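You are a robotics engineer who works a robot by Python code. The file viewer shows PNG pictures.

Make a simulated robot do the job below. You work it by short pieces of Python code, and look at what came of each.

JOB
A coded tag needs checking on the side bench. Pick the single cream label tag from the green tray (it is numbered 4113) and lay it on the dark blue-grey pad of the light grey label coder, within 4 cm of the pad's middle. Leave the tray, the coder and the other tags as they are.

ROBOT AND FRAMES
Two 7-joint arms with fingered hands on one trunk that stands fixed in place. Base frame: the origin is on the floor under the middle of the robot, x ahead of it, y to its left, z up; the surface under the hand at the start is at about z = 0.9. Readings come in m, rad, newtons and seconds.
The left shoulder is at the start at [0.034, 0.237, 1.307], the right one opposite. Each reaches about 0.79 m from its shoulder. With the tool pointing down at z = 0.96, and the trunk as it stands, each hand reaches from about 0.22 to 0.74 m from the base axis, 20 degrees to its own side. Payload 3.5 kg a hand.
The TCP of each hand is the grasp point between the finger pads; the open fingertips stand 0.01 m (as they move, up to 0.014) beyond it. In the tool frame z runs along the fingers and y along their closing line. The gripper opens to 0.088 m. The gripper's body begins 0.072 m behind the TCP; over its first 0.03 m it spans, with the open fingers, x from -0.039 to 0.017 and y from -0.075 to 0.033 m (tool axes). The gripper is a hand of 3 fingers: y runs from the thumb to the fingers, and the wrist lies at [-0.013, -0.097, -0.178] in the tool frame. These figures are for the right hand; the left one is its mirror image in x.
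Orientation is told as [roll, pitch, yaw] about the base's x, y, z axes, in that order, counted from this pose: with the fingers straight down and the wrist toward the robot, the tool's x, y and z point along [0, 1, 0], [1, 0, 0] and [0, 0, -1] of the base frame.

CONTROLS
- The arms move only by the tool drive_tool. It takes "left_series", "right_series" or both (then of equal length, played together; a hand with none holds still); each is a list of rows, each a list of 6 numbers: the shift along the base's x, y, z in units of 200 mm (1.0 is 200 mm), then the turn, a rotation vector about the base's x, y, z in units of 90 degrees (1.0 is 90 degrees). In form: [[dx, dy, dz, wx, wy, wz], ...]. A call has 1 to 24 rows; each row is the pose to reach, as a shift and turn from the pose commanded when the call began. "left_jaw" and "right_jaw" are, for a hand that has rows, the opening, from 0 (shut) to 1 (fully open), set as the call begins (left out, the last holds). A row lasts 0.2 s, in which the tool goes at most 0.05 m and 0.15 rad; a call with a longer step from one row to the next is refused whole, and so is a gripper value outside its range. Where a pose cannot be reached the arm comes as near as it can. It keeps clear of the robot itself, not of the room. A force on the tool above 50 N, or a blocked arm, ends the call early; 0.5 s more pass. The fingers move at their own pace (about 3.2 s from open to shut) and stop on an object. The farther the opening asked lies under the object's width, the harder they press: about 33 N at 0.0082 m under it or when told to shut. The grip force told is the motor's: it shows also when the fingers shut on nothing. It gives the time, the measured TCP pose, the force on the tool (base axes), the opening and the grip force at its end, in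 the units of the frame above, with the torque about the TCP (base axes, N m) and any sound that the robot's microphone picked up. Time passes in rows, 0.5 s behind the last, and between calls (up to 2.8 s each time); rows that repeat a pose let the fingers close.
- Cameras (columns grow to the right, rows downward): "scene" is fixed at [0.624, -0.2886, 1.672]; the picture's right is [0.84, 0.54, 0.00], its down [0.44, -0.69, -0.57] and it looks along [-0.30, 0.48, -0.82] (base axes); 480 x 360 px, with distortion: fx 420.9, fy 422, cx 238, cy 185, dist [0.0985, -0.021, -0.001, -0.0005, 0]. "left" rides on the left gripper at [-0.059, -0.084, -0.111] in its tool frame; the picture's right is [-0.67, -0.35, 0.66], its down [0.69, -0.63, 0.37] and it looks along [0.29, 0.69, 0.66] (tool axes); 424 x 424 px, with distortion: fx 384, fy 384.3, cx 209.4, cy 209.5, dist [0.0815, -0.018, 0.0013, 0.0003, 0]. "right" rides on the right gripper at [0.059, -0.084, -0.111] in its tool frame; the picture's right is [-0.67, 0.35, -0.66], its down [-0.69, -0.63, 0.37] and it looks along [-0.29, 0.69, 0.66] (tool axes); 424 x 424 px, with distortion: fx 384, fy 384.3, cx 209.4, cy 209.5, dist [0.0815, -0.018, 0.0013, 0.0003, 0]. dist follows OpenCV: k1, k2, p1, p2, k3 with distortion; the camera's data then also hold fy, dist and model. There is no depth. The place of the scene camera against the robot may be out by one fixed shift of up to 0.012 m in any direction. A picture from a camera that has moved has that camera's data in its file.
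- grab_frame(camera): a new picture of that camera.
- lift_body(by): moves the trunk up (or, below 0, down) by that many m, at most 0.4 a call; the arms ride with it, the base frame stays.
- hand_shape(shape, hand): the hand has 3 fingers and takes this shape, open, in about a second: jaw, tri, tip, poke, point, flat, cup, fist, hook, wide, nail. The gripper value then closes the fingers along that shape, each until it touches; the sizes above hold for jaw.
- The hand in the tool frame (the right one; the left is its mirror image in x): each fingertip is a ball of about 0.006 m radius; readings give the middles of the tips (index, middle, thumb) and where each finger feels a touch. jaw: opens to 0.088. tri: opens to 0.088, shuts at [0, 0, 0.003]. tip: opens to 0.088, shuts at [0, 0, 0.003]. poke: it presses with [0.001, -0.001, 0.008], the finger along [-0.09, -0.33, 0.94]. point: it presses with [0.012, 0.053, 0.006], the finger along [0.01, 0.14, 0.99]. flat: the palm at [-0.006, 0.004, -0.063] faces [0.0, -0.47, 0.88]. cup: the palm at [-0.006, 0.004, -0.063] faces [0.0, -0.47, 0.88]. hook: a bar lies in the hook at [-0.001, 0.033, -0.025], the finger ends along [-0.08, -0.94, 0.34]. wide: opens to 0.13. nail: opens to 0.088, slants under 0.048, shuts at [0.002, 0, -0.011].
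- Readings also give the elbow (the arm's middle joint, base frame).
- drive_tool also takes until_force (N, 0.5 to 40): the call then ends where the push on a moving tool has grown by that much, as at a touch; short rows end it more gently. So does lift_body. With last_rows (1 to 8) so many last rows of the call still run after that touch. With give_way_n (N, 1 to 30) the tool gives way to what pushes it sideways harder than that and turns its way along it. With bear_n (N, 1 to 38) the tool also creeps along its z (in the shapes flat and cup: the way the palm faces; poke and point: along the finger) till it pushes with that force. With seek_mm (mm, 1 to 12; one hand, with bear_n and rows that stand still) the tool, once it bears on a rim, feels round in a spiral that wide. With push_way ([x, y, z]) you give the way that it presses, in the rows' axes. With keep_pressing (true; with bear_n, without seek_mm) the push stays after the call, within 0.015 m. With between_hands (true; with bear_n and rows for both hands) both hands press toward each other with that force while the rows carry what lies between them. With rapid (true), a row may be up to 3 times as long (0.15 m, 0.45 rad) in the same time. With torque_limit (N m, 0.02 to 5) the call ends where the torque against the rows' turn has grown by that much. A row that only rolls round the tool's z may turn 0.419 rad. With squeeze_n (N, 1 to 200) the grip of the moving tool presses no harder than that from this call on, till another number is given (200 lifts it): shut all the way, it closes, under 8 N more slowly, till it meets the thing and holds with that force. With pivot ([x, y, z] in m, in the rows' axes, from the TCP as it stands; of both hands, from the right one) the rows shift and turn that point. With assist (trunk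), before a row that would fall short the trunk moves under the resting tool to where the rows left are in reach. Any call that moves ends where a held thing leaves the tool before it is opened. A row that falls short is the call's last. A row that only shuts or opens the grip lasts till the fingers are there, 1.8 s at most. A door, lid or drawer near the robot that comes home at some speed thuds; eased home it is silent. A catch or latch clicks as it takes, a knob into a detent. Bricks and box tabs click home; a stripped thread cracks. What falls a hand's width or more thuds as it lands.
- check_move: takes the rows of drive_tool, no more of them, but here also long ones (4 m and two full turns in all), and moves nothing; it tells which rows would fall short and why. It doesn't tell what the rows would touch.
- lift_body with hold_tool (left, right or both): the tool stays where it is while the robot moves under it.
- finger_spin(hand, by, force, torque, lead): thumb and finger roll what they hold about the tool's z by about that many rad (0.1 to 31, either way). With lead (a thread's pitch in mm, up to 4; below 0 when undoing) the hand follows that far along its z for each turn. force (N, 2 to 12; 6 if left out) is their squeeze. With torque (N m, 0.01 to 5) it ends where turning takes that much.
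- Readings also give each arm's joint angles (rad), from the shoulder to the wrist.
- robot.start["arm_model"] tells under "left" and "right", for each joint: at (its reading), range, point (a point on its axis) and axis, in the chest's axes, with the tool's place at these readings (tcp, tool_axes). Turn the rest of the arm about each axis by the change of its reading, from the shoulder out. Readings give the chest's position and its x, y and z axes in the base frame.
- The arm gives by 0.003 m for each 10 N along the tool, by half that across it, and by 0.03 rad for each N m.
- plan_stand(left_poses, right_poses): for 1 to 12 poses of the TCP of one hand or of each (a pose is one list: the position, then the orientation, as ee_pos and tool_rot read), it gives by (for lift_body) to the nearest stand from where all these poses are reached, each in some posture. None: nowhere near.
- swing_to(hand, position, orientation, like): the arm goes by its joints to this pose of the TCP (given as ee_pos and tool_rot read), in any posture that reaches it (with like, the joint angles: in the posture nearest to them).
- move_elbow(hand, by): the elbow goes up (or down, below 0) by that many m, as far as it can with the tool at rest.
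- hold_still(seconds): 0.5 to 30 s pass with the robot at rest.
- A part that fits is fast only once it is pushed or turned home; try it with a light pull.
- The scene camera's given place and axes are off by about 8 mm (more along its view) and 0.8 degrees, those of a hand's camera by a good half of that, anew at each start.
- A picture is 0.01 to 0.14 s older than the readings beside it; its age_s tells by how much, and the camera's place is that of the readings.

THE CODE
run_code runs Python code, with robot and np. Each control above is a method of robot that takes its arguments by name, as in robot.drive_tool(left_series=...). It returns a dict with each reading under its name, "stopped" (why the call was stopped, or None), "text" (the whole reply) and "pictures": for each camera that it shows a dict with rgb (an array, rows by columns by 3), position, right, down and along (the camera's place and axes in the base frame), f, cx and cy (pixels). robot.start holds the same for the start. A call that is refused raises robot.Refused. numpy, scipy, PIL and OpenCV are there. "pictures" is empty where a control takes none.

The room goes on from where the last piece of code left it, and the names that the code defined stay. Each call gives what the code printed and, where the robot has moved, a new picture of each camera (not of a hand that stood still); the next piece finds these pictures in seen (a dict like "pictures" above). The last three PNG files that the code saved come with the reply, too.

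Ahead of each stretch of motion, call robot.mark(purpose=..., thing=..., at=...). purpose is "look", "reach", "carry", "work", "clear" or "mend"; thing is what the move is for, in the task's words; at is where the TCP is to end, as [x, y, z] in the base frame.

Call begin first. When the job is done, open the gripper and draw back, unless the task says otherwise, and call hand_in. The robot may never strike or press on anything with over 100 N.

Request:
begin()

```text
The code runs in /workdir/runs/start0.
time: 0.0
left_ee_pos: [0.4899, 0.2327, 1.2069]
left_tool_rot: [-0.002, 0.001, 0.0]
left_force: [-0.2, -0.1, -0.7]
left_torque: [-0.01, -0.01, -0.03]
left_opening: 0.0876
left_grasp_force: 0.1
left_shape: jaw
left_fingertips: [[-0.0044, 0.0489, 0.002], [0.009, 0.0495, 0.003], [-0.0004, -0.0497, 0.001]]
left_joint angles: [1.115, 1.173, -0.705, 2.005, 1.686, -1.848, 1.566]
left_elbow: [0.2294, 0.4681, 1.2982]
right_ee_pos: [0.3964, -0.0863, 1.2445]
right_tool_rot: [0.0, 0.002, 0.001]
right_force: [-0.6, 0.3, -0.4]
right_torque: [0.0, 0.0, -0.01]
right_opening: 0.0876
right_grasp_force: 0.0
right_shape: jaw
right_fingertips: [[0.0054, 0.049, 0.0017], [-0.0086, 0.0507, 0.0029], [-0.0007, -0.0498, 0.0011]]
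right_joint angles: [1.698, 0.993, -1.143, 2.225, 1.948, -1.988, 2.244]
right_elbow: [0.2825, -0.3863, 1.4066]
trunk travel left (down, up): [-0.37, 0.084]
chest position: [-0.0208, 0.0009, 1.2957]
chest axes: [[0.9997, 0.0, -0.0226], [0.0, 1.0, -0.0005], [0.0226, 0.0005, 0.9997]]
at 0 s; pictures: scene, right, left
```

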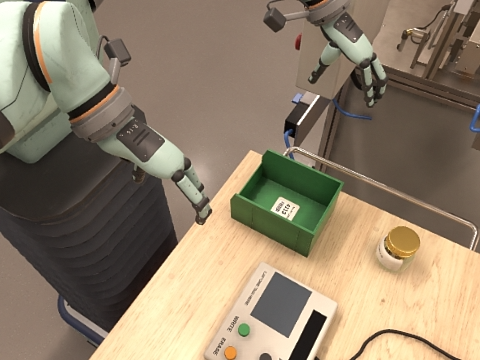

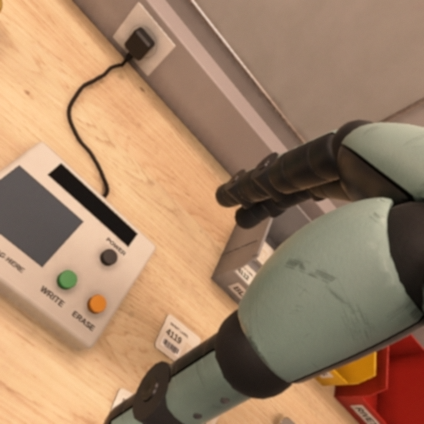

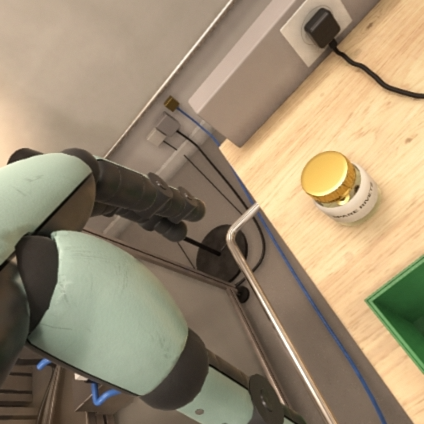

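```python
import cv2, numpy as np
from PIL import Image
S=robot.start
print(S.keys())
for k,p in S['pictures'].items():
    print(k,{a:(b if a!='rgb' else b.shape) for a,b in p.items()})
print(S['arm_model'])
def crop(p,box,scale,name):
    im=Image.fromarray(p['rgb'].astype(np.uint8)).crop(box)
    im=im.resize((im.width*scale,im.height*scale),Image.BICUBIC); im.save(name)
crop(S['pictures']['scene'],(220,140,360,270),7,'a.png')
crop(S['pictures']['scene'],(190,240,360,360),6,'b.png')
crop(S['pictures']['right'],(0,100,300,424),3,'c.png')
```

```text
dict_keys(['stopped', 'text', 'time', 'left_ee_pos', 'left_tool_rot', 'left_force', 'left_torque', 'left_opening', 'left_grasp_force', 'left_shape', 'left_fingertips', 'left_joint angles', 'left_elbow', 'right_ee_pos', 'right_tool_rot', 'right_force', 'right_torque', 'right_opening', 'right_grasp_force', 'right_shape', 'right_fingertips', 'right_joint angles', 'right_elbow', 'trunk travel left (down, up)', 'chest position', 'chest axes', 'pictures', 'arm_model'])
scene {'position': array([ 0.624 , -0.2886,  1.672 ]), 'right': array([0.8441, 0.5362, 0.    ]), 'down': array([ 0.4412, -0.6945, -0.5683]), 'along': array([-0.3047,  0.4797, -0.8228]), 'f': 420.9, 'cx': 238.0, 'cy': 185.0, 'fy': 422.0, 'dist': array([ 0.0985, -0.021 , -0.001 , -0.0005,  0.    ]), 'model': 'radial', 'age_s': 0.063, 'rgb': (360, 480, 3)}
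right {'position': array([ 0.3125, -0.0258,  1.3555]), 'right': array([ 0.3512, -0.6694,  0.6547]), 'down': array([-0.6296, -0.6863, -0.364 ]), 'along': array([ 0.693 , -0.2844, -0.6625]), 'f': 384.0, 'cx': 209.4, 'cy': 209.5, 'fy': 384.3, 'dist': array([ 0.0815, -0.018 ,  0.0013,  0.0003,  0.    ]), 'model': 'radial', 'age_s': 0.02, 'rgb': (424, 424, 3)}
left {'position': array([0.4045, 0.1747, 1.3157]), 'right': array([-0.3493, -0.6705, -0.6545]), 'down': array([-0.6304,  0.685 , -0.3653]), 'along': array([ 0.6933,  0.285 , -0.6619]), 'f': 384.0, 'cx': 209.4, 'cy': 209.5, 'fy': 384.3, 'dist': array([ 0.0815, -0.018 ,  0.0013,  0.0003,  0.    ]), 'model': 'radial', 'age_s': 0.039, 'rgb': (424, 424, 3)}
{'left': {'at': [1.11527, 1.17216, -0.70564, 2.00486, 1.68581, -1.84865, 1.56521], 'range': [[-1.15192, 2.96706], [-0.40143, 2.56563], [-2.56563, 2.56563], [0.03491, 2.51327], [-2.86234, 2.86234], [-2.86234, 2.86234], [-3.00197, 3.00197]], 'point': [[0.037, 0.1723, 0.0012], [0.0548, 0.2364, 0.012], [0.107, 0.3101, 0.0082], [0.2513, 0.4664, 0.0086], [0.3184, 0.4054, 0.0398], [0.4088, 0.2442, 0.1001], [0.4429, 0.2442, 0.057]], 'axis': [[0.0007, -0.9552, -0.296], [0.438, -0.2658, 0.8588], [-0.5777, -0.8152, 0.0423], [0.2403, -0.2193, -0.9456], [-0.4648, 0.8292, -0.3105], [-0.9894, -0.0057, -0.1451], [-0.6205, -0.0005, 0.7842]], 'slides': [False, False, False, False, False, False, False], 'tcp': [0.5099, 0.2316, -0.0754], 'tool_axes': [[-0.0009, 1.0, 0.0], [0.9997, 0.0009, 0.0237], [0.0237, 0.0, -0.9997]]}, 'right': {'at': [1.69821, 0.99344, -1.14389, 2.22599, 1.94866, -1.9881, 2.24432], 'range': [[-1.15192, 2.96706], [-0.40143, 2.56563], [-2.56563, 2.56563], [0.03491, 2.51327], [-2.86234, 2.86234], [-2.86234, 2.86234], [-3.00197, 3.00197]], 'point': [[0.037, -0.1737, 0.0011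], [0.0567, -0.2345, 0.0225], [0.1255, -0.287, 0.0481], [0.3013, -0.3863, 0.1154], [0.3235, -0.294, 0.1293], [0.314, -0.0999, 0.1354], [0.3481, -0.0998, 0.0923]], 'axis': [[-0.0007, -0.9555, 0.295], [0.1292, -0.2926, -0.9475], [0.7621, -0.582, 0.2837], [-0.3803, -0.0478, 0.9236], [-0.049, 0.9983, 0.0315], [0.8403, 0.5414, 0.0281], [0.6206, 0.0013, -0.7841]], 'slides': [False, False, False, False, False, False, False], 'tcp': [0.415, -0.087, -0.04], 'tool_axes': [[-0.0015, 1.0, 0.0005], [0.9997, 0.0015, 0.0237], [0.0237, 0.0005, -0.9997]]}}
at 0 s; pictures: a.png, b.png, c.png
```

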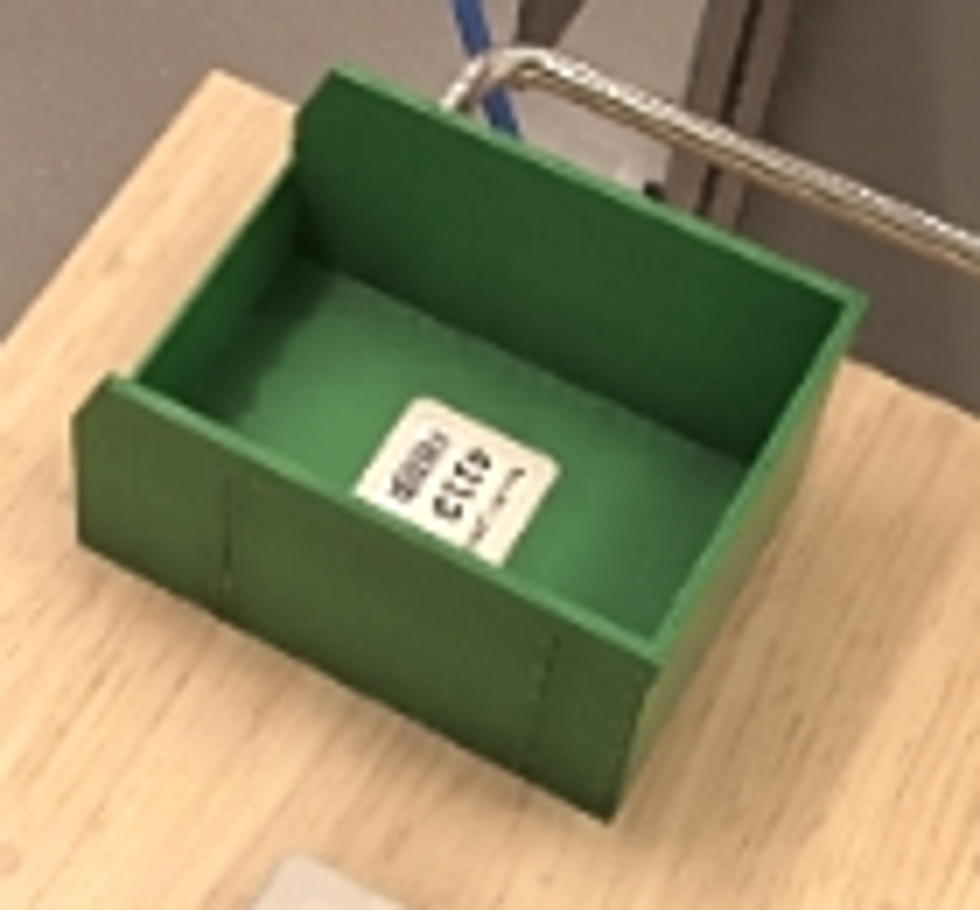

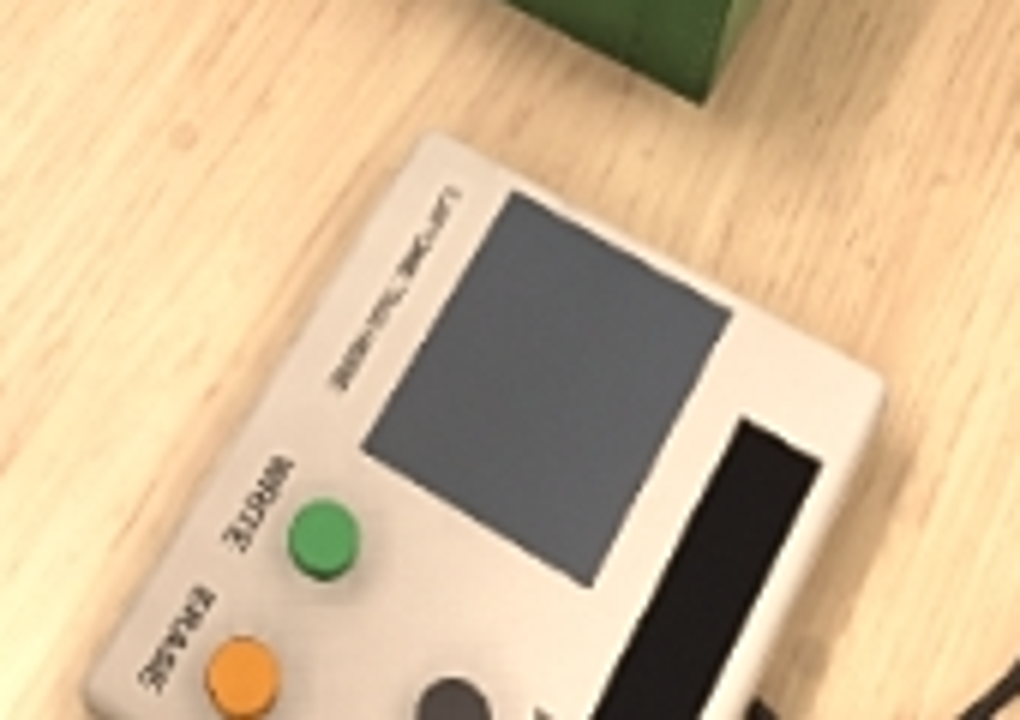

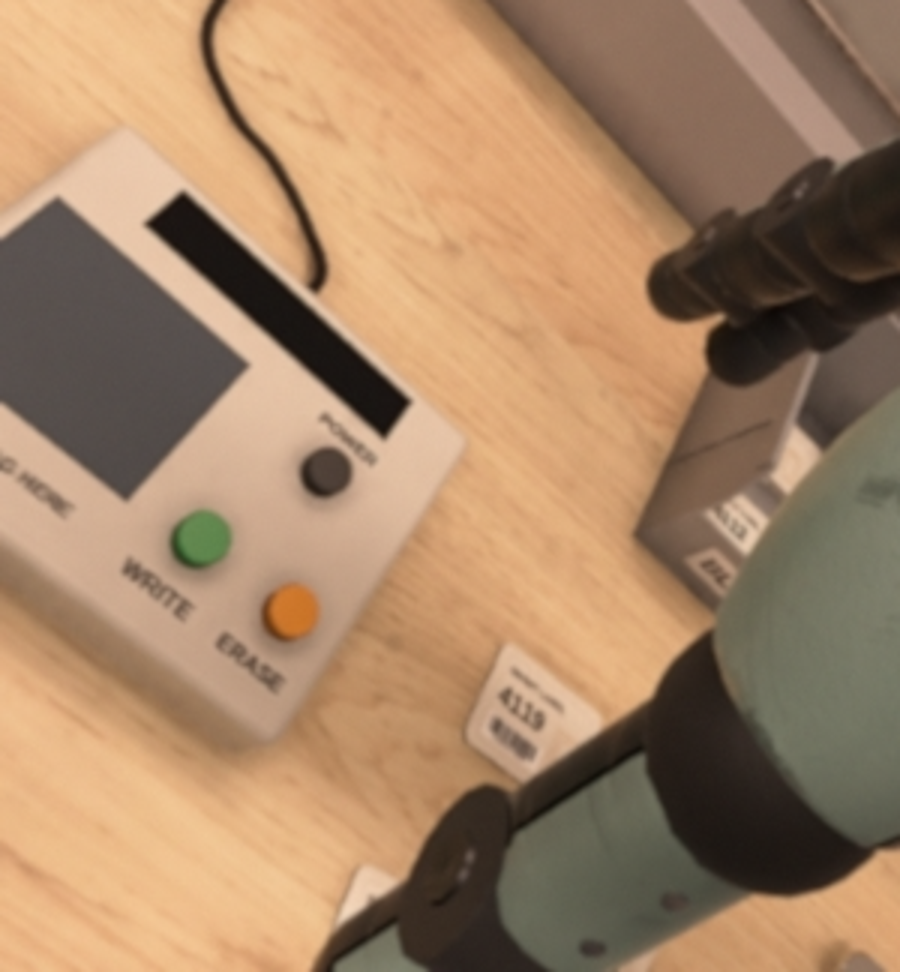

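```python
def ray(p,u,v):
    K=np.array([[p['f'],0,p['cx']],[0,p['fy'],p['cy']],[0,0,1.]])
    n=cv2.undistortPoints(np.array([[[u,v]]],float),K,np.array(p['dist'],float))[0,0]
    d=p['right']*n[0]+p['down']*n[1]+p['along']
    return np.array(p['position']),d/np.linalg.norm(d)
def atz(p,u,v,z):
    o,d=ray(p,u,v); return o+d*(z-o[2])/d[2]
def proj(p,X):
    X=np.atleast_2d(X)-p['position']
    c=np.stack([X@p['right'],X@p['down'],X@p['along']],1)
    K=np.array([[p['f'],0,p['cx']],[0,p['fy'],p['cy']],[0,0,1.]])
    return cv2.projectPoints(c,np.zeros(3),np.zeros(3),K,np.array(p['dist'],float))[0][:,0]
def tri(*obs):
    A=np.zeros((3,3));b=np.zeros(3);R=[]
    for p,u,v in obs:
        o,d=ray(p,u,v);M=np.eye(3)-np.outer(d,d);A+=M;b+=M@o;R.append((o,M))
    X=np.linalg.solve(A,b)
    return X.round(4),[round(float(np.linalg.norm(M@(X-o))),4) for o,M in R]
sc,rc,lc=[S['pictures'][k] for k in('scene','right','left')]
A=lambda x,y:(220+(x+.5)/7-.5,140+(y+.5)/7-.5)
B=lambda x,y:(190+(x+.5)/6-.5,240+(y+.5)/6-.5)
C=lambda x,y:((x+.5)/3-.5,100+(y+.5)/3-.5)
for n,b,c in [('pad far left',(733,314),(59,197)),('pad far right',(590,589),(249,366)),('pad near right',(361,449),(127,500)),('disp',(743,417),(145,223)),('disp2',(822,462),(184,191)),('green',(324,536),(203,538)),('orange',(243,673),(293,611))]:
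    print(n,tri((sc,*B(*b)),(rc,*C(*c))))
crop(lc,(280,130,424,424),4,'a.png')
crop(sc,(360,200,480,300),7,'b.png')
```

```text
pad far left (array([0.5883, 0.0267, 0.9159]), [0.0033, 0.0033])
pad far right (array([ 0.5892, -0.07  ,  0.9141]), [0.0014, 0.0014])
pad near right (array([ 0.5125, -0.0705,  0.911 ]), [0.0018, 0.0018])
disp (array([ 0.6049, -0.0012,  0.9175]), [0.0029, 0.0029])
disp2 (array([ 0.63  , -0.0013,  0.918 ]), [0.0023, 0.0023])
green (array([ 0.517 , -0.1002,  0.9174]), [0.001, 0.001])
orange (array([ 0.517 , -0.1451,  0.9188]), [0.0001, 0.0001])
at 0 s; pictures: a.png, b.png
```

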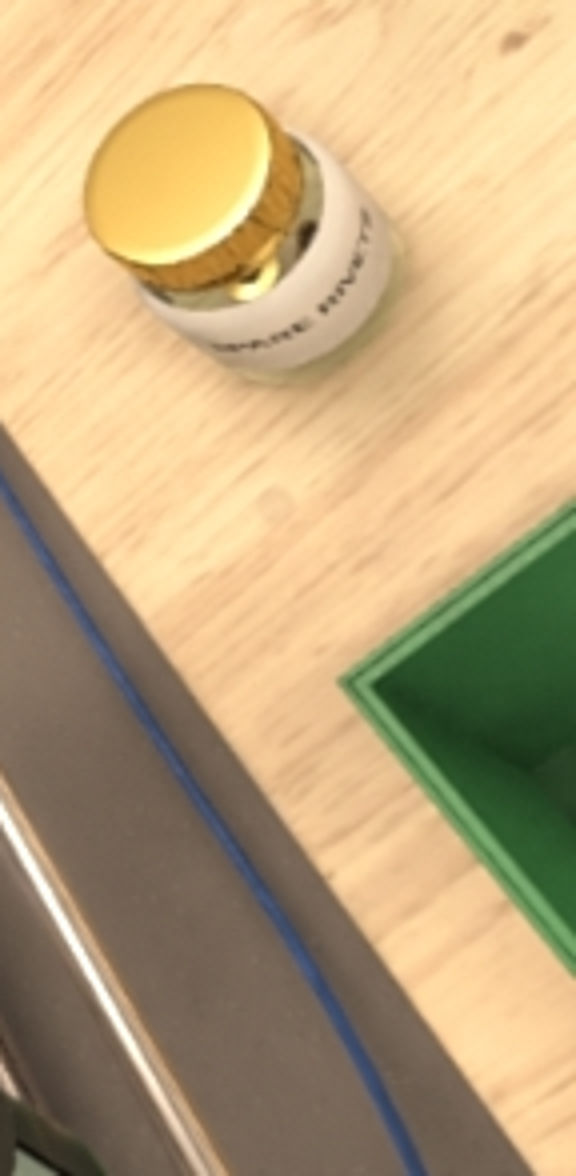

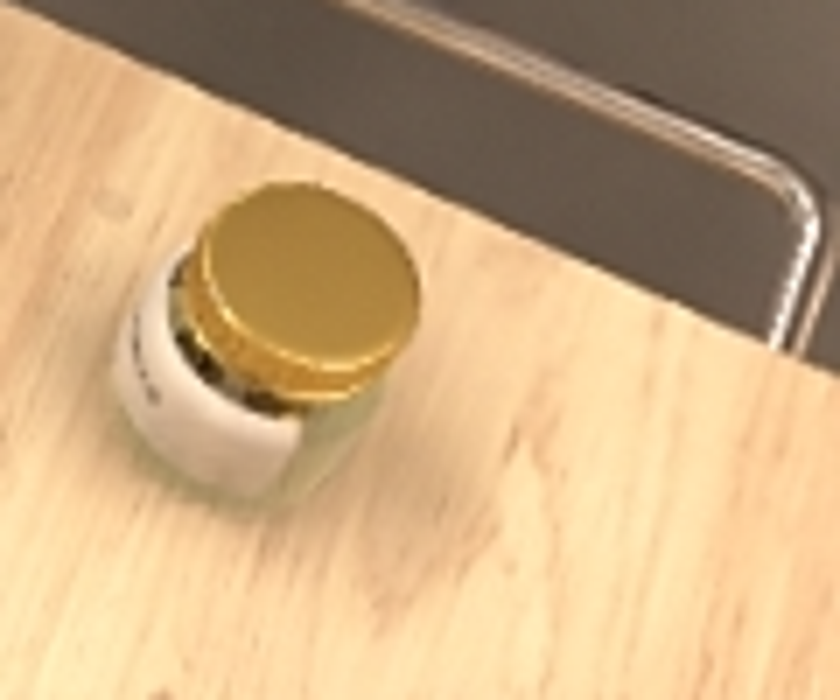

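```python
L=lambda x,y:(280+(x+.5)/4-.5,130+(y+.5)/4-.5)
J=lambda x,y:(360+(x+.5)/7-.5,200+(y+.5)/7-.5)
print('knot',tri((sc,*J(112,203)),(lc,*L(272,506))))
print('lid',tri((sc,*J(312,275)),(lc,*L(178,175))))
print('tray corner',tri((sc,*A(868,298)),(lc,*L(338,681))))
for z in(0.86,0.87,0.88):
    print(z,'bottom',atz(sc,*A(610,825),z).round(4),atz(sc,*A(80,542),z).round(4),'floor',atz(sc,*A(297,255),z+.003).round(4),atz(sc,*A(748,468),z+.003).round(4))
    print(' tag',[atz(sc,*A(*q),z+.005).round(4) for q in[(417,392),(563,461),(355,495),(500,567),(463,484)]])
for z in (0.93,0.94,0.95,0.96):
    print(z,[atz(sc,*A(*q),z).round(4) for q in[(868,298),(660,668),(110,378),(335,65)]])
print([atz(rc,*C(*q),0.875).round(4) for q in [(507,642),(464,735),(522,781),(606,716)]])
```

```text
knot (array([0.6356, 0.2353, 0.8779]), [0.0009, 0.0009])
lid (array([0.6853, 0.1857, 0.9627]), [0.0022, 0.0022])
tray corner (array([0.5417, 0.2343, 0.9789]), [0.0001, 0.0001])
0.86 bottom [0.5426 0.107  0.86  ] [0.3565 0.1035 0.86  ] floor [0.3586 0.2354 0.863 ] [0.5235 0.2403 0.863 ]
 tag [array([0.4204, 0.2076, 0.865 ]), array([0.4728, 0.2096, 0.865 ]), array([0.4228, 0.1627, 0.865 ]), array([0.4743, 0.1643, 0.865 ]), array([0.4499, 0.1848, 0.865 ])]
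0.87 bottom [0.5436 0.1021 0.87  ] [0.3598 0.0987 0.87  ] floor [0.3618 0.2289 0.873 ] [0.5248 0.2338 0.873 ]
 tag [array([0.4229, 0.2015, 0.875 ]), array([0.4747, 0.2035, 0.875 ]), array([0.4253, 0.1571, 0.875 ]), array([0.4762, 0.1587, 0.875 ]), array([0.4521, 0.179 , 0.875 ])]
0.88 bottom [0.5446 0.0973 0.88  ] [0.3631 0.0939 0.88  ] floor [0.3651 0.2224 0.883 ] [0.526  0.2272 0.883 ]
 tag [array([0.4254, 0.1953, 0.885 ]), array([0.4766, 0.1973, 0.885 ]), array([0.4278, 0.1516, 0.885 ]), array([0.478 , 0.1531, 0.885 ]), array([0.4542, 0.1731, 0.885 ])]
0.93 [array([0.536 , 0.2713, 0.93  ]), array([0.5397, 0.1233, 0.93  ]), array([0.3562, 0.1224, 0.93  ]), array([0.3523, 0.264 , 0.93  ])]
0.94 [array([0.5372, 0.2638, 0.94  ]), array([0.5408, 0.1177, 0.94  ]), array([0.3598, 0.1168, 0.94  ]), array([0.356 , 0.2565, 0.94  ])]
0.95 [array([0.5384, 0.2563, 0.95  ]), array([0.542 , 0.1122, 0.95  ]), array([0.3634, 0.1113, 0.95  ]), array([0.3596, 0.2491, 0.95  ])]
0.96 [array([0.5396, 0.2487, 0.96  ]), array([0.5431, 0.1066, 0.96  ]), array([0.367 , 0.1058, 0.96  ]), array([0.3633, 0.2416, 0.96  ])]
[array([ 0.5944, -0.2567,  0.875 ]), array([ 0.5438, -0.259 ,  0.875 ]), array([ 0.5449, -0.2974,  0.875 ]), array([ 0.6003, -0.3268,  0.875 ])]
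at 0 s; pictures: none, as the robot has not moved
```

```python
def avg(cam,n=6):
    ps=[robot.grab_frame(camera=cam)['pictures'][cam] for _ in range(n)]
    p=dict(ps[-1]); p['rgb']=np.mean([q['rgb'].astype(float) for q in ps],0); return p
sc2=avg('scene'); rc2=avg('right')
crop(rc2,(100,300,230,424),8,'a.png')
crop(sc2,(250,0,400,120),7,'b.png')
crop(sc2,(60,20,230,235),5,'c.png')
print(proj(sc,lc['position']),proj(sc,rc['position']))
for h in('left','right'):
    P=np.array(S[h+'_ee_pos'])
    print(h,proj(sc,np.array([P+[t[1],t[0],-t[2]] for t in S[h+'_fingertips']])))
```

```text
[[284.28911529  25.97705843]] [[129.67469957  60.29243638]]
left [[370.93916866  99.7710721 ]
 [374.57549695  95.14709272]
 [314.53444797  74.93666133]]
right [[205.28788833 202.37278172]
 [199.757667   212.00280752]
 [138.02756178 170.00758394]]
at 0 s; pictures: a.png, b.png, c.png
```

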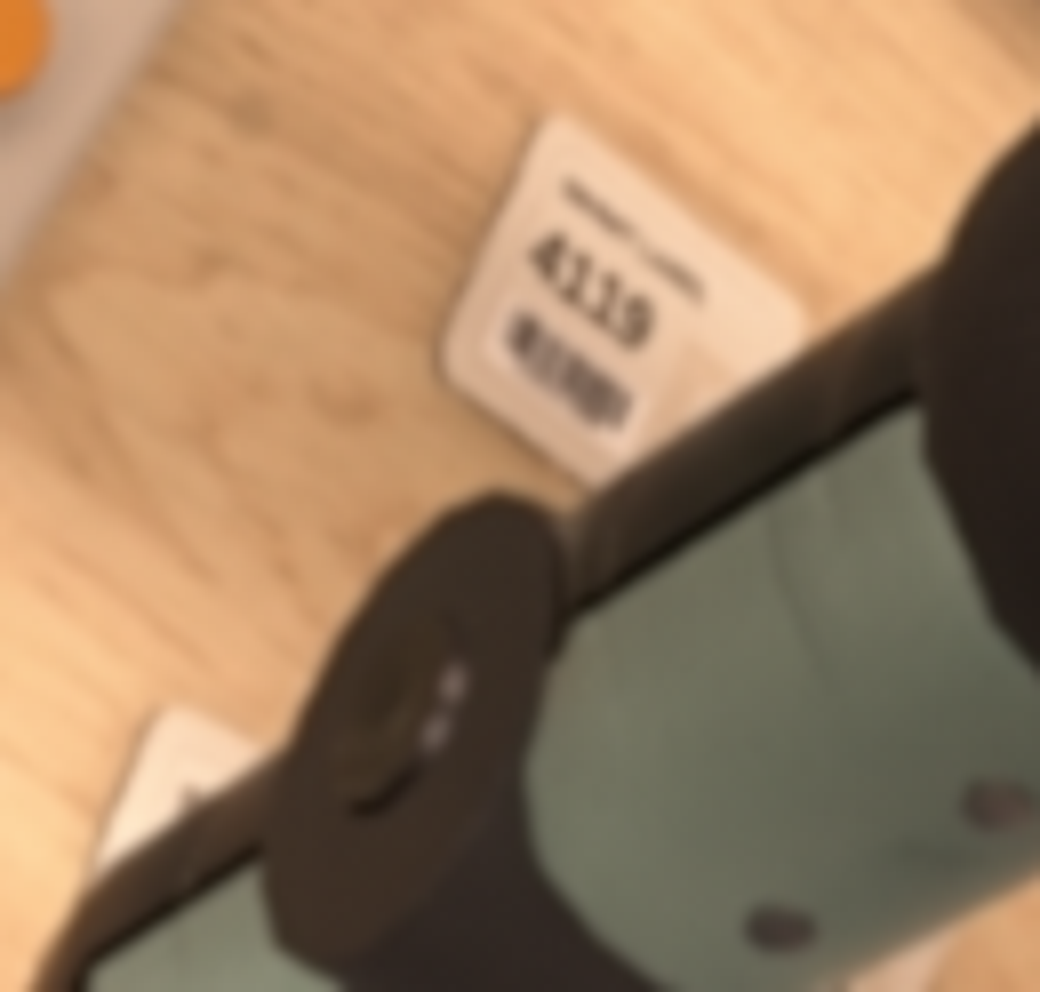

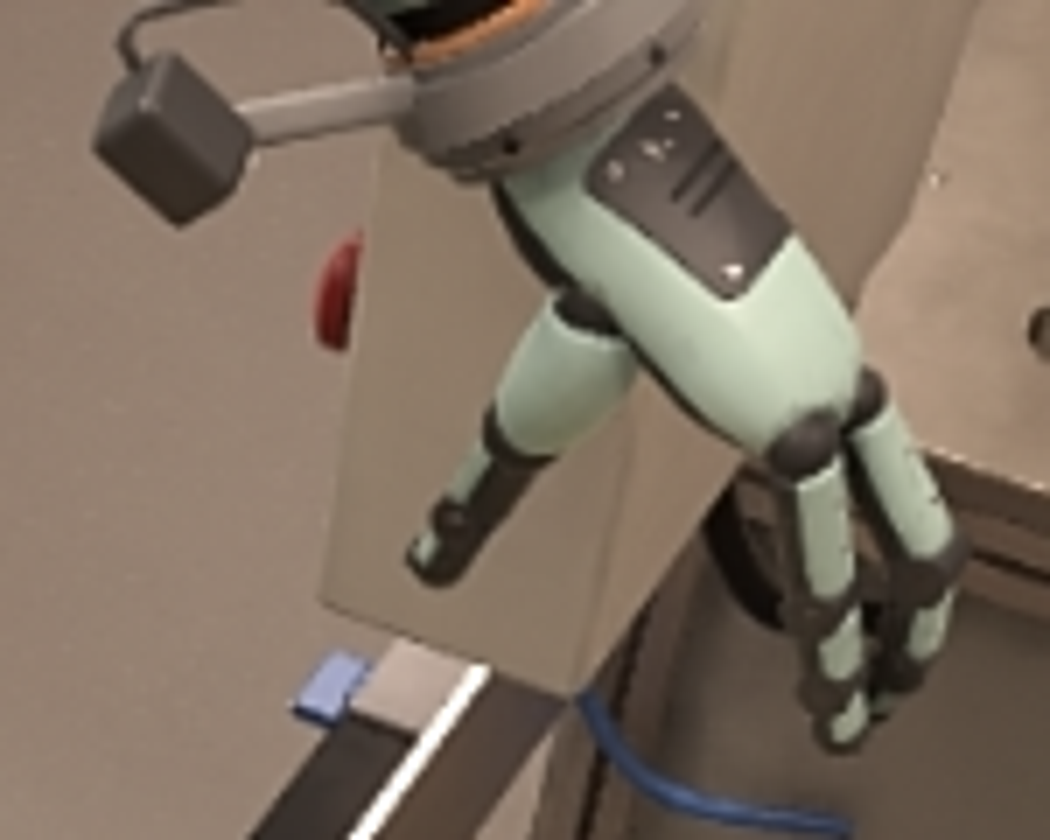

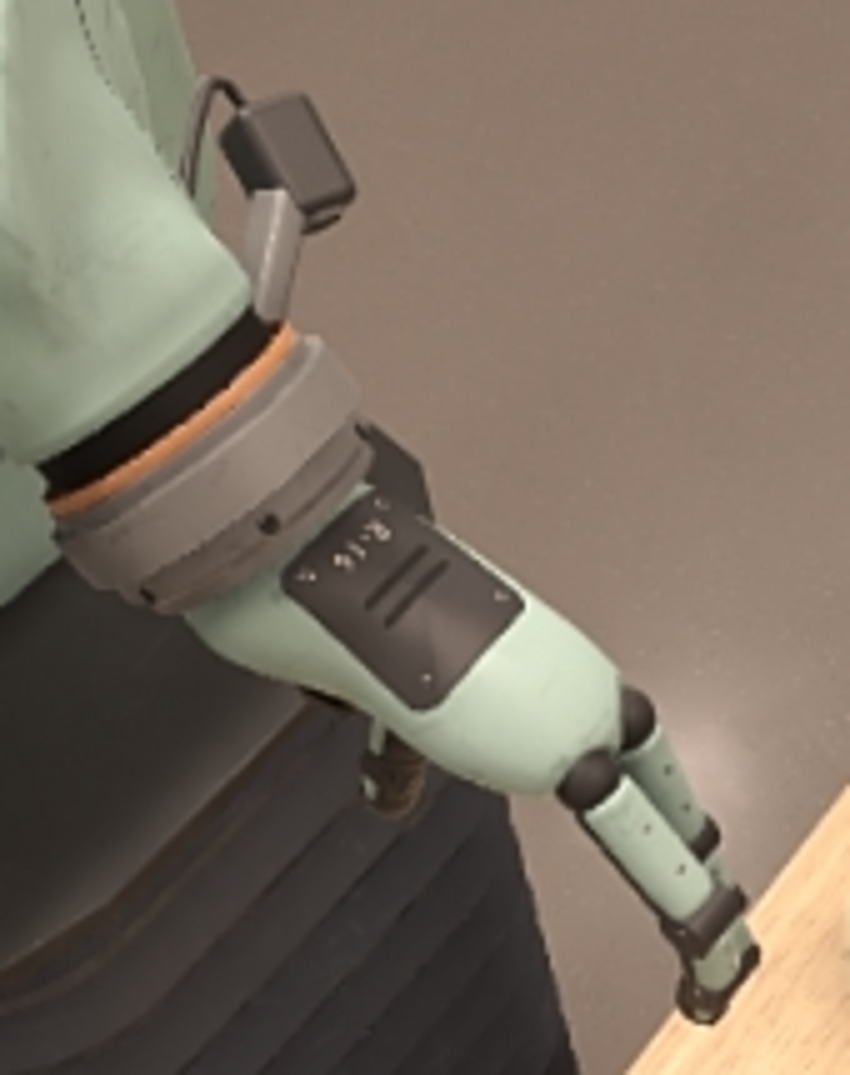

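```python
P0=np.array(S['left_ee_pos'])
corn=np.array([[0.426,0.196,0.885],[0.477,0.197,0.885],[0.479,0.127,0.885],[0.428,0.126,0.885]])
for z in(1.03,1.0,0.98,0.95):
    q=dict(lc); q['position']=lc['position']+np.array([0.452,0.165,z])-P0
    print(z,proj(q,corn).round(0).tolist())
rows=[list((np.array(t)-P0)/0.2)+[0,0,0] for t in([0.452,0.165,1.0],[0.452,0.165,0.88],[0.452,0.165,1.02],[0.5,0.04,1.02],[0.55,-0.022,0.92])]
print(robot.check_move(left_series=rows)['text'])
```

```text
1.03 [[354.0, 406.0], [306.0, 332.0], [386.0, 265.0], [452.0, 333.0]]
1.0 [[331.0, 403.0], [283.0, 324.0], [367.0, 251.0], [436.0, 323.0]]
0.98 [[313.0, 401.0], [266.0, 318.0], [353.0, 240.0], [424.0, 315.0]]
0.95 [[281.0, 398.0], [236.0, 308.0], [328.0, 222.0], [401.0, 301.0]]
every row is in reach
left fingertips at the last pose, as now bent (base frame): [[0.598, -0.027, 0.919], [0.599, -0.013, 0.918], [0.499, -0.023, 0.92]]
at 0 s; pictures: scene
```

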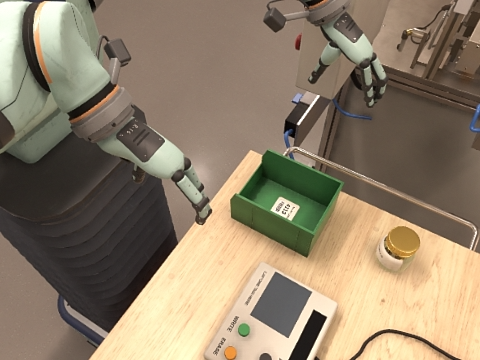

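```python
def ease(n):
    t=np.arange(1,n+1)/n; return t*t*(3-2*t)
def show(r,h='left'):
    print('stopped:',r['stopped'],'t',r['time'])
    for k,v in r.items():
        if k.startswith(h) or 'sound' in k: print(' ',k,v)
T1=np.array([0.452,0.165,0.965])
robot.mark(purpose='reach',thing='cream label tag 4113 in the green tray',at=[0.452,0.163,0.885])
r=robot.hand_shape(shape='nail',hand='left'); show(r)
P0=np.array(r['left_ee_pos']); d=T1-P0
rows=[]
for s in ease(10):
    sx=1-(1-s)**1.6
    rows.append([d[0]*sx/.2,d[1]*sx/.2,d[2]*s/.2,0,0,2.0*s/90])
r=robot.drive_tool(left_series=rows,left_jaw=0.74); print(r['text'])
```

```text
stopped: None t 0.9
  left_ee_pos [0.4899, 0.2325, 1.2066]
  left_tool_rot [-0.002, 0.001, 0.0]
  left_force [-0.6, 0.6, 0.7]
  left_torque [0.01, 0.01, -0.01]
  left_opening 0.0882
  left_grasp_force 0.0
  left_shape nail
  left_fingertips [[-0.0014, 0.0502, 0.0021], [0.008, -0.0027, -0.035], [-0.0004, -0.0497, 0.001]]
  left_joint angles [1.115, 1.171, -0.707, 2.004, 1.686, -1.848, 1.566]
  left_elbow [0.2296, 0.465, 1.3004]
time: 4.0
left_ee_pos: [0.4505, 0.1647, 0.966]
left_tool_rot: [-0.002, 0.0, 0.038]
left_force: [-0.5, 0.0, 0.6]
left_torque: [0.0, -0.01, 0.02]
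left_opening: 0.0647
left_grasp_force: 0.0
left_shape: nail
left_fingertips: [[0.0009, 0.0379, -0.0011], [0.0066, -0.0029, -0.0404], [-0.0003, -0.0394, -0.0011]]
left_joint angles: [0.73, 0.859, -1.004, 2.016, 0.922, -1.635, 1.761]
left_elbow: [0.2166, 0.4281, 1.1561]
right_ee_pos: [0.3966, -0.0868, 1.2448]
right_tool_rot: [0.0, 0.002, 0.001]
right_force: [-0.6, -0.5, 0.1]
right_torque: [0.0, 0.02, 0.02]
right_opening: 0.0879
right_grasp_force: 0.1
right_shape: jaw
right_fingertips: [[0.0054, 0.049, 0.0017], [-0.0086, 0.0507, 0.0029], [-0.0007, -0.0498, 0.0011]]
right_joint angles: [1.698, 0.995, -1.143, 2.224, 1.95, -1.988, 2.241]
right_elbow: [0.2825, -0.3863, 1.4066]
left joints allow a turn about the tool's z of: [5.236, -0.873]
trunk travel left (down, up): [-0.37, 0.084]
chest position: [-0.021, 0.0006, 1.2957]
chest axes: [[0.9997, 0.0, -0.0224], [0.0, 1.0, -0.0003], [0.0224, 0.0003, 0.9997]]
at 4 s; pictures: scene, left
```

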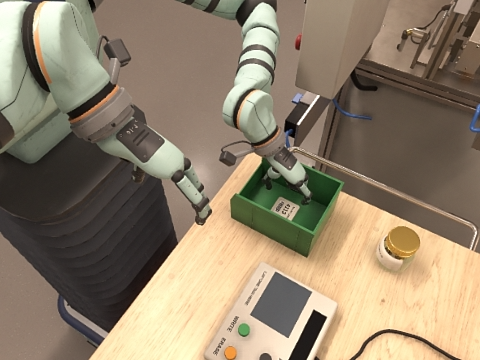

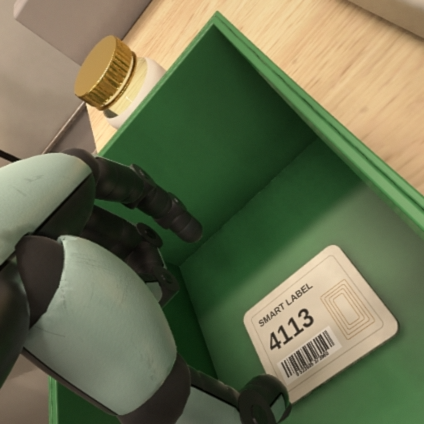

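```python
r1=r
l1=avg('left'); s1=avg('scene')
crop(l1,(224,224,424,424),5,'a.png')
crop(s1,(260,185,310,230),20,'b.png')
crop(l1,(0,0,424,424),2,'c.png')
print({k:v for k,v in l1.items() if k!='rgb'})
```

```text
{'position': array([0.3677, 0.1033, 1.0778]), 'right': array([-0.3205, -0.6833, -0.656 ]), 'down': array([-0.6545,  0.6604, -0.368 ]), 'along': array([ 0.6847,  0.3113, -0.659 ]), 'f': 384.0, 'cx': 209.4, 'cy': 209.5, 'fy': 384.3, 'dist': array([ 0.0815, -0.018 ,  0.0013,  0.0003,  0.    ]), 'model': 'radial', 'age_s': 0.038}
at 4 s; pictures: a.png, b.png, c.png
```

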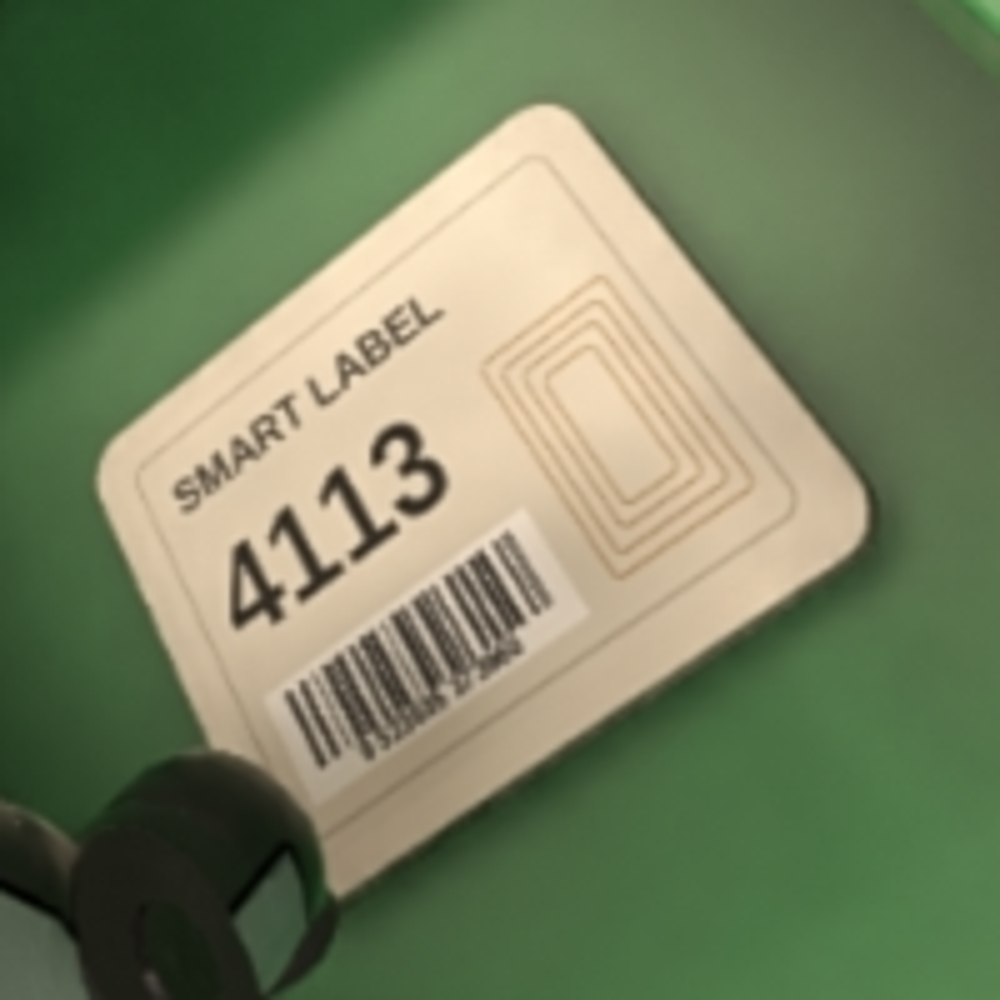

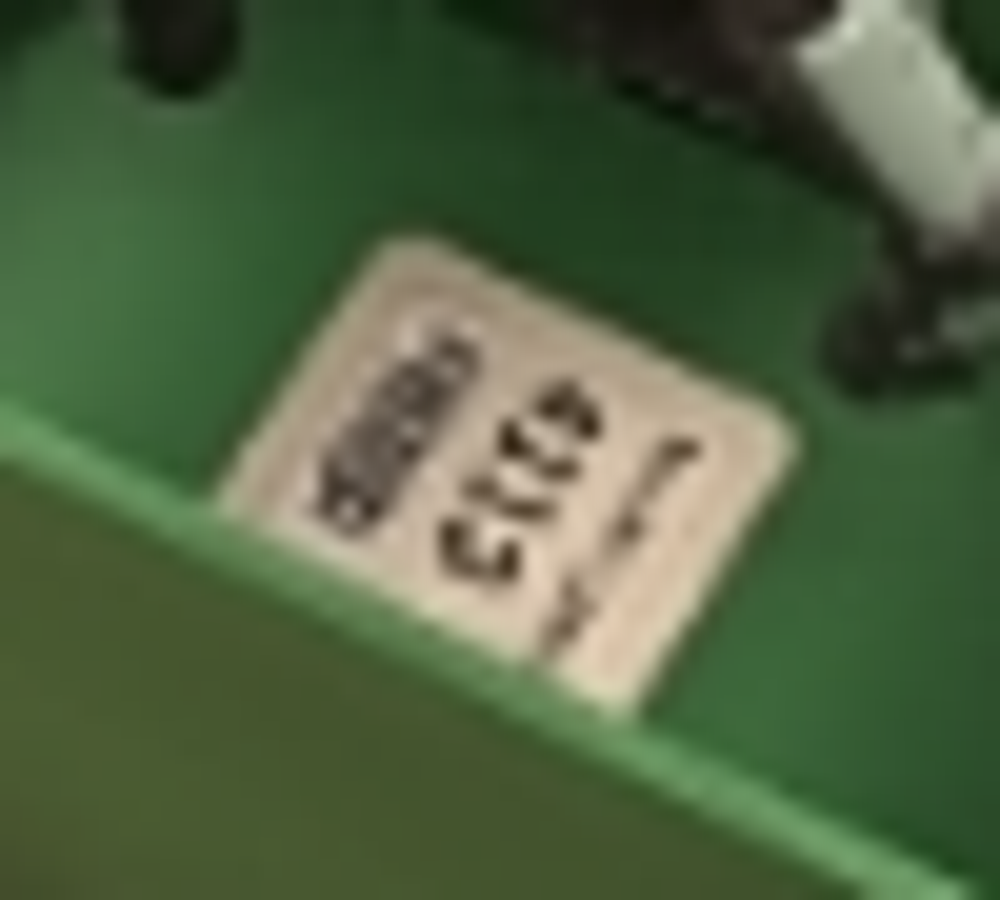

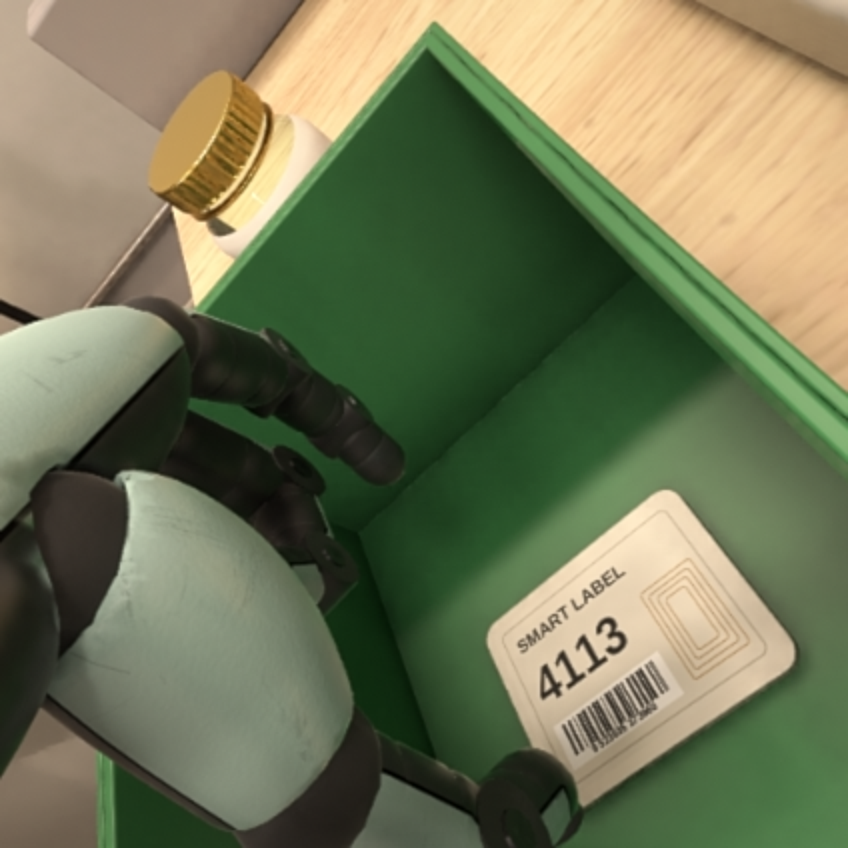

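```python
La=lambda x,y:(224+(x+.5)/5-.5,224+(y+.5)/5-.5)
Sb=lambda x,y:(260+(x+.5)/20-.5,185+(y+.5)/20-.5)
Lc=lambda x,y:((x+.5)/2-.5,(y+.5)/2-.5)
print('4',tri((l1,*La(255,585)),(s1,*Sb(570,412))))
print('3',tri((l1,*La(412,470)),(s1,*Sb(480,555))))
print('bar',tri((l1,*La(422,655)),(s1,*Sb(395,432))))
print('corner',tri((l1,*La(88,460)),(s1,*Sb(808,425))))
print('rim',tri((l1,*Lc(435,21)),(sc,*A(660,668))))
print('floor corner',tri((l1,*Lc(357,530)),(sc,*A(748,468))))
edges={'far':[(130,428),(300,283),(500,117)],'right':[(590,132),(700,272),(850,470)],'near':[(840,560),(600,718),(360,882)],'left':[(105,510),(150,620),(200,735)]}
for z in(0.88,0.885,0.89):
    print(z)
    for k,e in edges.items(): print('  ',k,[atz(l1,*La(*q),z)[:2].round(4).tolist() for q in e])
from scipy.spatial.transform import Rotation as Rot
R0=np.array([[0,1,0],[1,0,0],[0,0,-1.]]).T
def toolR(r,h='left'): return Rot.from_euler('xyz',r[h+'_tool_rot']).as_matrix()@R0
def tips(r,h='left'): return np.array(r[h+'_ee_pos'])+np.array(r[h+'_fingertips'])@toolR(r,h).T
print(tips(r1)); print(proj(l1,tips(r1))*2)
g=l1['rgb']
for u in(320,340,360): print(u,[tuple(g[v,u].round().astype(int).tolist()) for v in range(int(383-(u-320)*.665)-3,int(383-(u-320)*.665)+8)])
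```

```text
4 (array([0.4544, 0.1888, 0.8853]), [0.0044, 0.0044])
3 (array([0.4549, 0.1678, 0.8833]), [0.0038, 0.0038])
bar (array([0.4392, 0.1771, 0.8828]), [0.004, 0.004])
corner (array([0.4774, 0.1997, 0.8884]), [0.0046, 0.0046])
rim (array([0.5472, 0.0936, 0.99  ]), [0.0033, 0.0033])
floor corner (array([0.5281, 0.2192, 0.904 ]), [0.0048, 0.0048])
0.88
   far [[0.4839, 0.2021], [0.4846, 0.1731], [0.4851, 0.142]]
   right [[0.4767, 0.1349], [0.4569, 0.1349], [0.4335, 0.1352]]
   near [[0.4276, 0.1411], [0.4277, 0.169], [0.4277, 0.2003]]
   left [[0.4774, 0.21], [0.4629, 0.2104], [0.4489, 0.2105]]
0.885
   far [[0.4809, 0.1996], [0.4816, 0.1713], [0.4821, 0.141]]
   right [[0.4739, 0.1341], [0.4546, 0.1341], [0.4318, 0.1344]]
   near [[0.4261, 0.1401], [0.4262, 0.1674], [0.4262, 0.1979]]
   left [[0.4746, 0.2073], [0.4605, 0.2077], [0.4469, 0.2078]]
0.89
   far [[0.478, 0.1971], [0.4787, 0.1696], [0.4791, 0.14]]
   right [[0.4712, 0.1333], [0.4524, 0.1333], [0.4301, 0.1336]]
   near [[0.4246, 0.1392], [0.4247, 0.1657], [0.4246, 0.1954]]
   left [[0.4719, 0.2046], [0.4581, 0.205], [0.4448, 0.2051]]
[[0.48833836 0.1670414  0.9670982 ]
 [0.44734828 0.17126579 1.00638672]
 [0.41113976 0.16290558 0.9671006 ]]
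[[376.75838412 435.99046727]
 [260.77074879 538.9132814 ]
 [534.59586197 752.31860946]]
320 [(174, 157, 129), (174, 158, 131), (175, 161, 135), (152, 143, 119), (83, 81, 59), (46, 52, 31), (37, 49, 27), (38, 54, 31), (43, 64, 38), (47, 68, 41), (48, 70, 42)]
340 [(193, 174, 146), (193, 174, 147), (194, 177, 150), (181, 167, 142), (132, 124, 100), (81, 80, 57), (64, 71, 48), (51, 65, 41), (45, 66, 38), (48, 71, 42), (50, 75, 45)]
360 [(207, 187, 157), (208, 188, 159), (205, 188, 160), (178, 165, 138), (122, 115, 90), (86, 86, 62), (65, 74, 49), (49, 65, 38), (47, 69, 40), (47, 73, 42), (50, 78, 46)]
at 4 s; pictures: none, as the robot has not moved
```

```python
from PIL import ImageDraw
def crop2(p,box,scale,pts=(),gamma=0.6,rad=0.006):
    a=(255*(p['rgb']/255.)**gamma).astype(np.uint8)
    im=Image.fromarray(a).crop(box); im=im.resize((im.width*scale,im.height*scale),Image.BICUBIC)
    d=ImageDraw.Draw(im)
    for X in pts:
        u,v=proj(p,X)[0]; rr=rad*p['f']/((np.array(X)-p['position'])@p['along'])*scale
        x,y=(u+.5-box[0])*scale-.5,(v+.5-box[1])*scale-.5
        d.ellipse([x-rr,y-rr,x+rr,y+rr],outline=(255,0,0))
    return im
crop2(l1,(120,170,220,270),8,tips(r1)).save('a.png')
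crop2(l1,(200,334,310,424),8,tips(r1)).save('b.png')
crop2(s1,(250,150,330,220),12,tips(r1)).save('c.png')
```

```text
at 4 s; pictures: a.png, b.png, c.png
```

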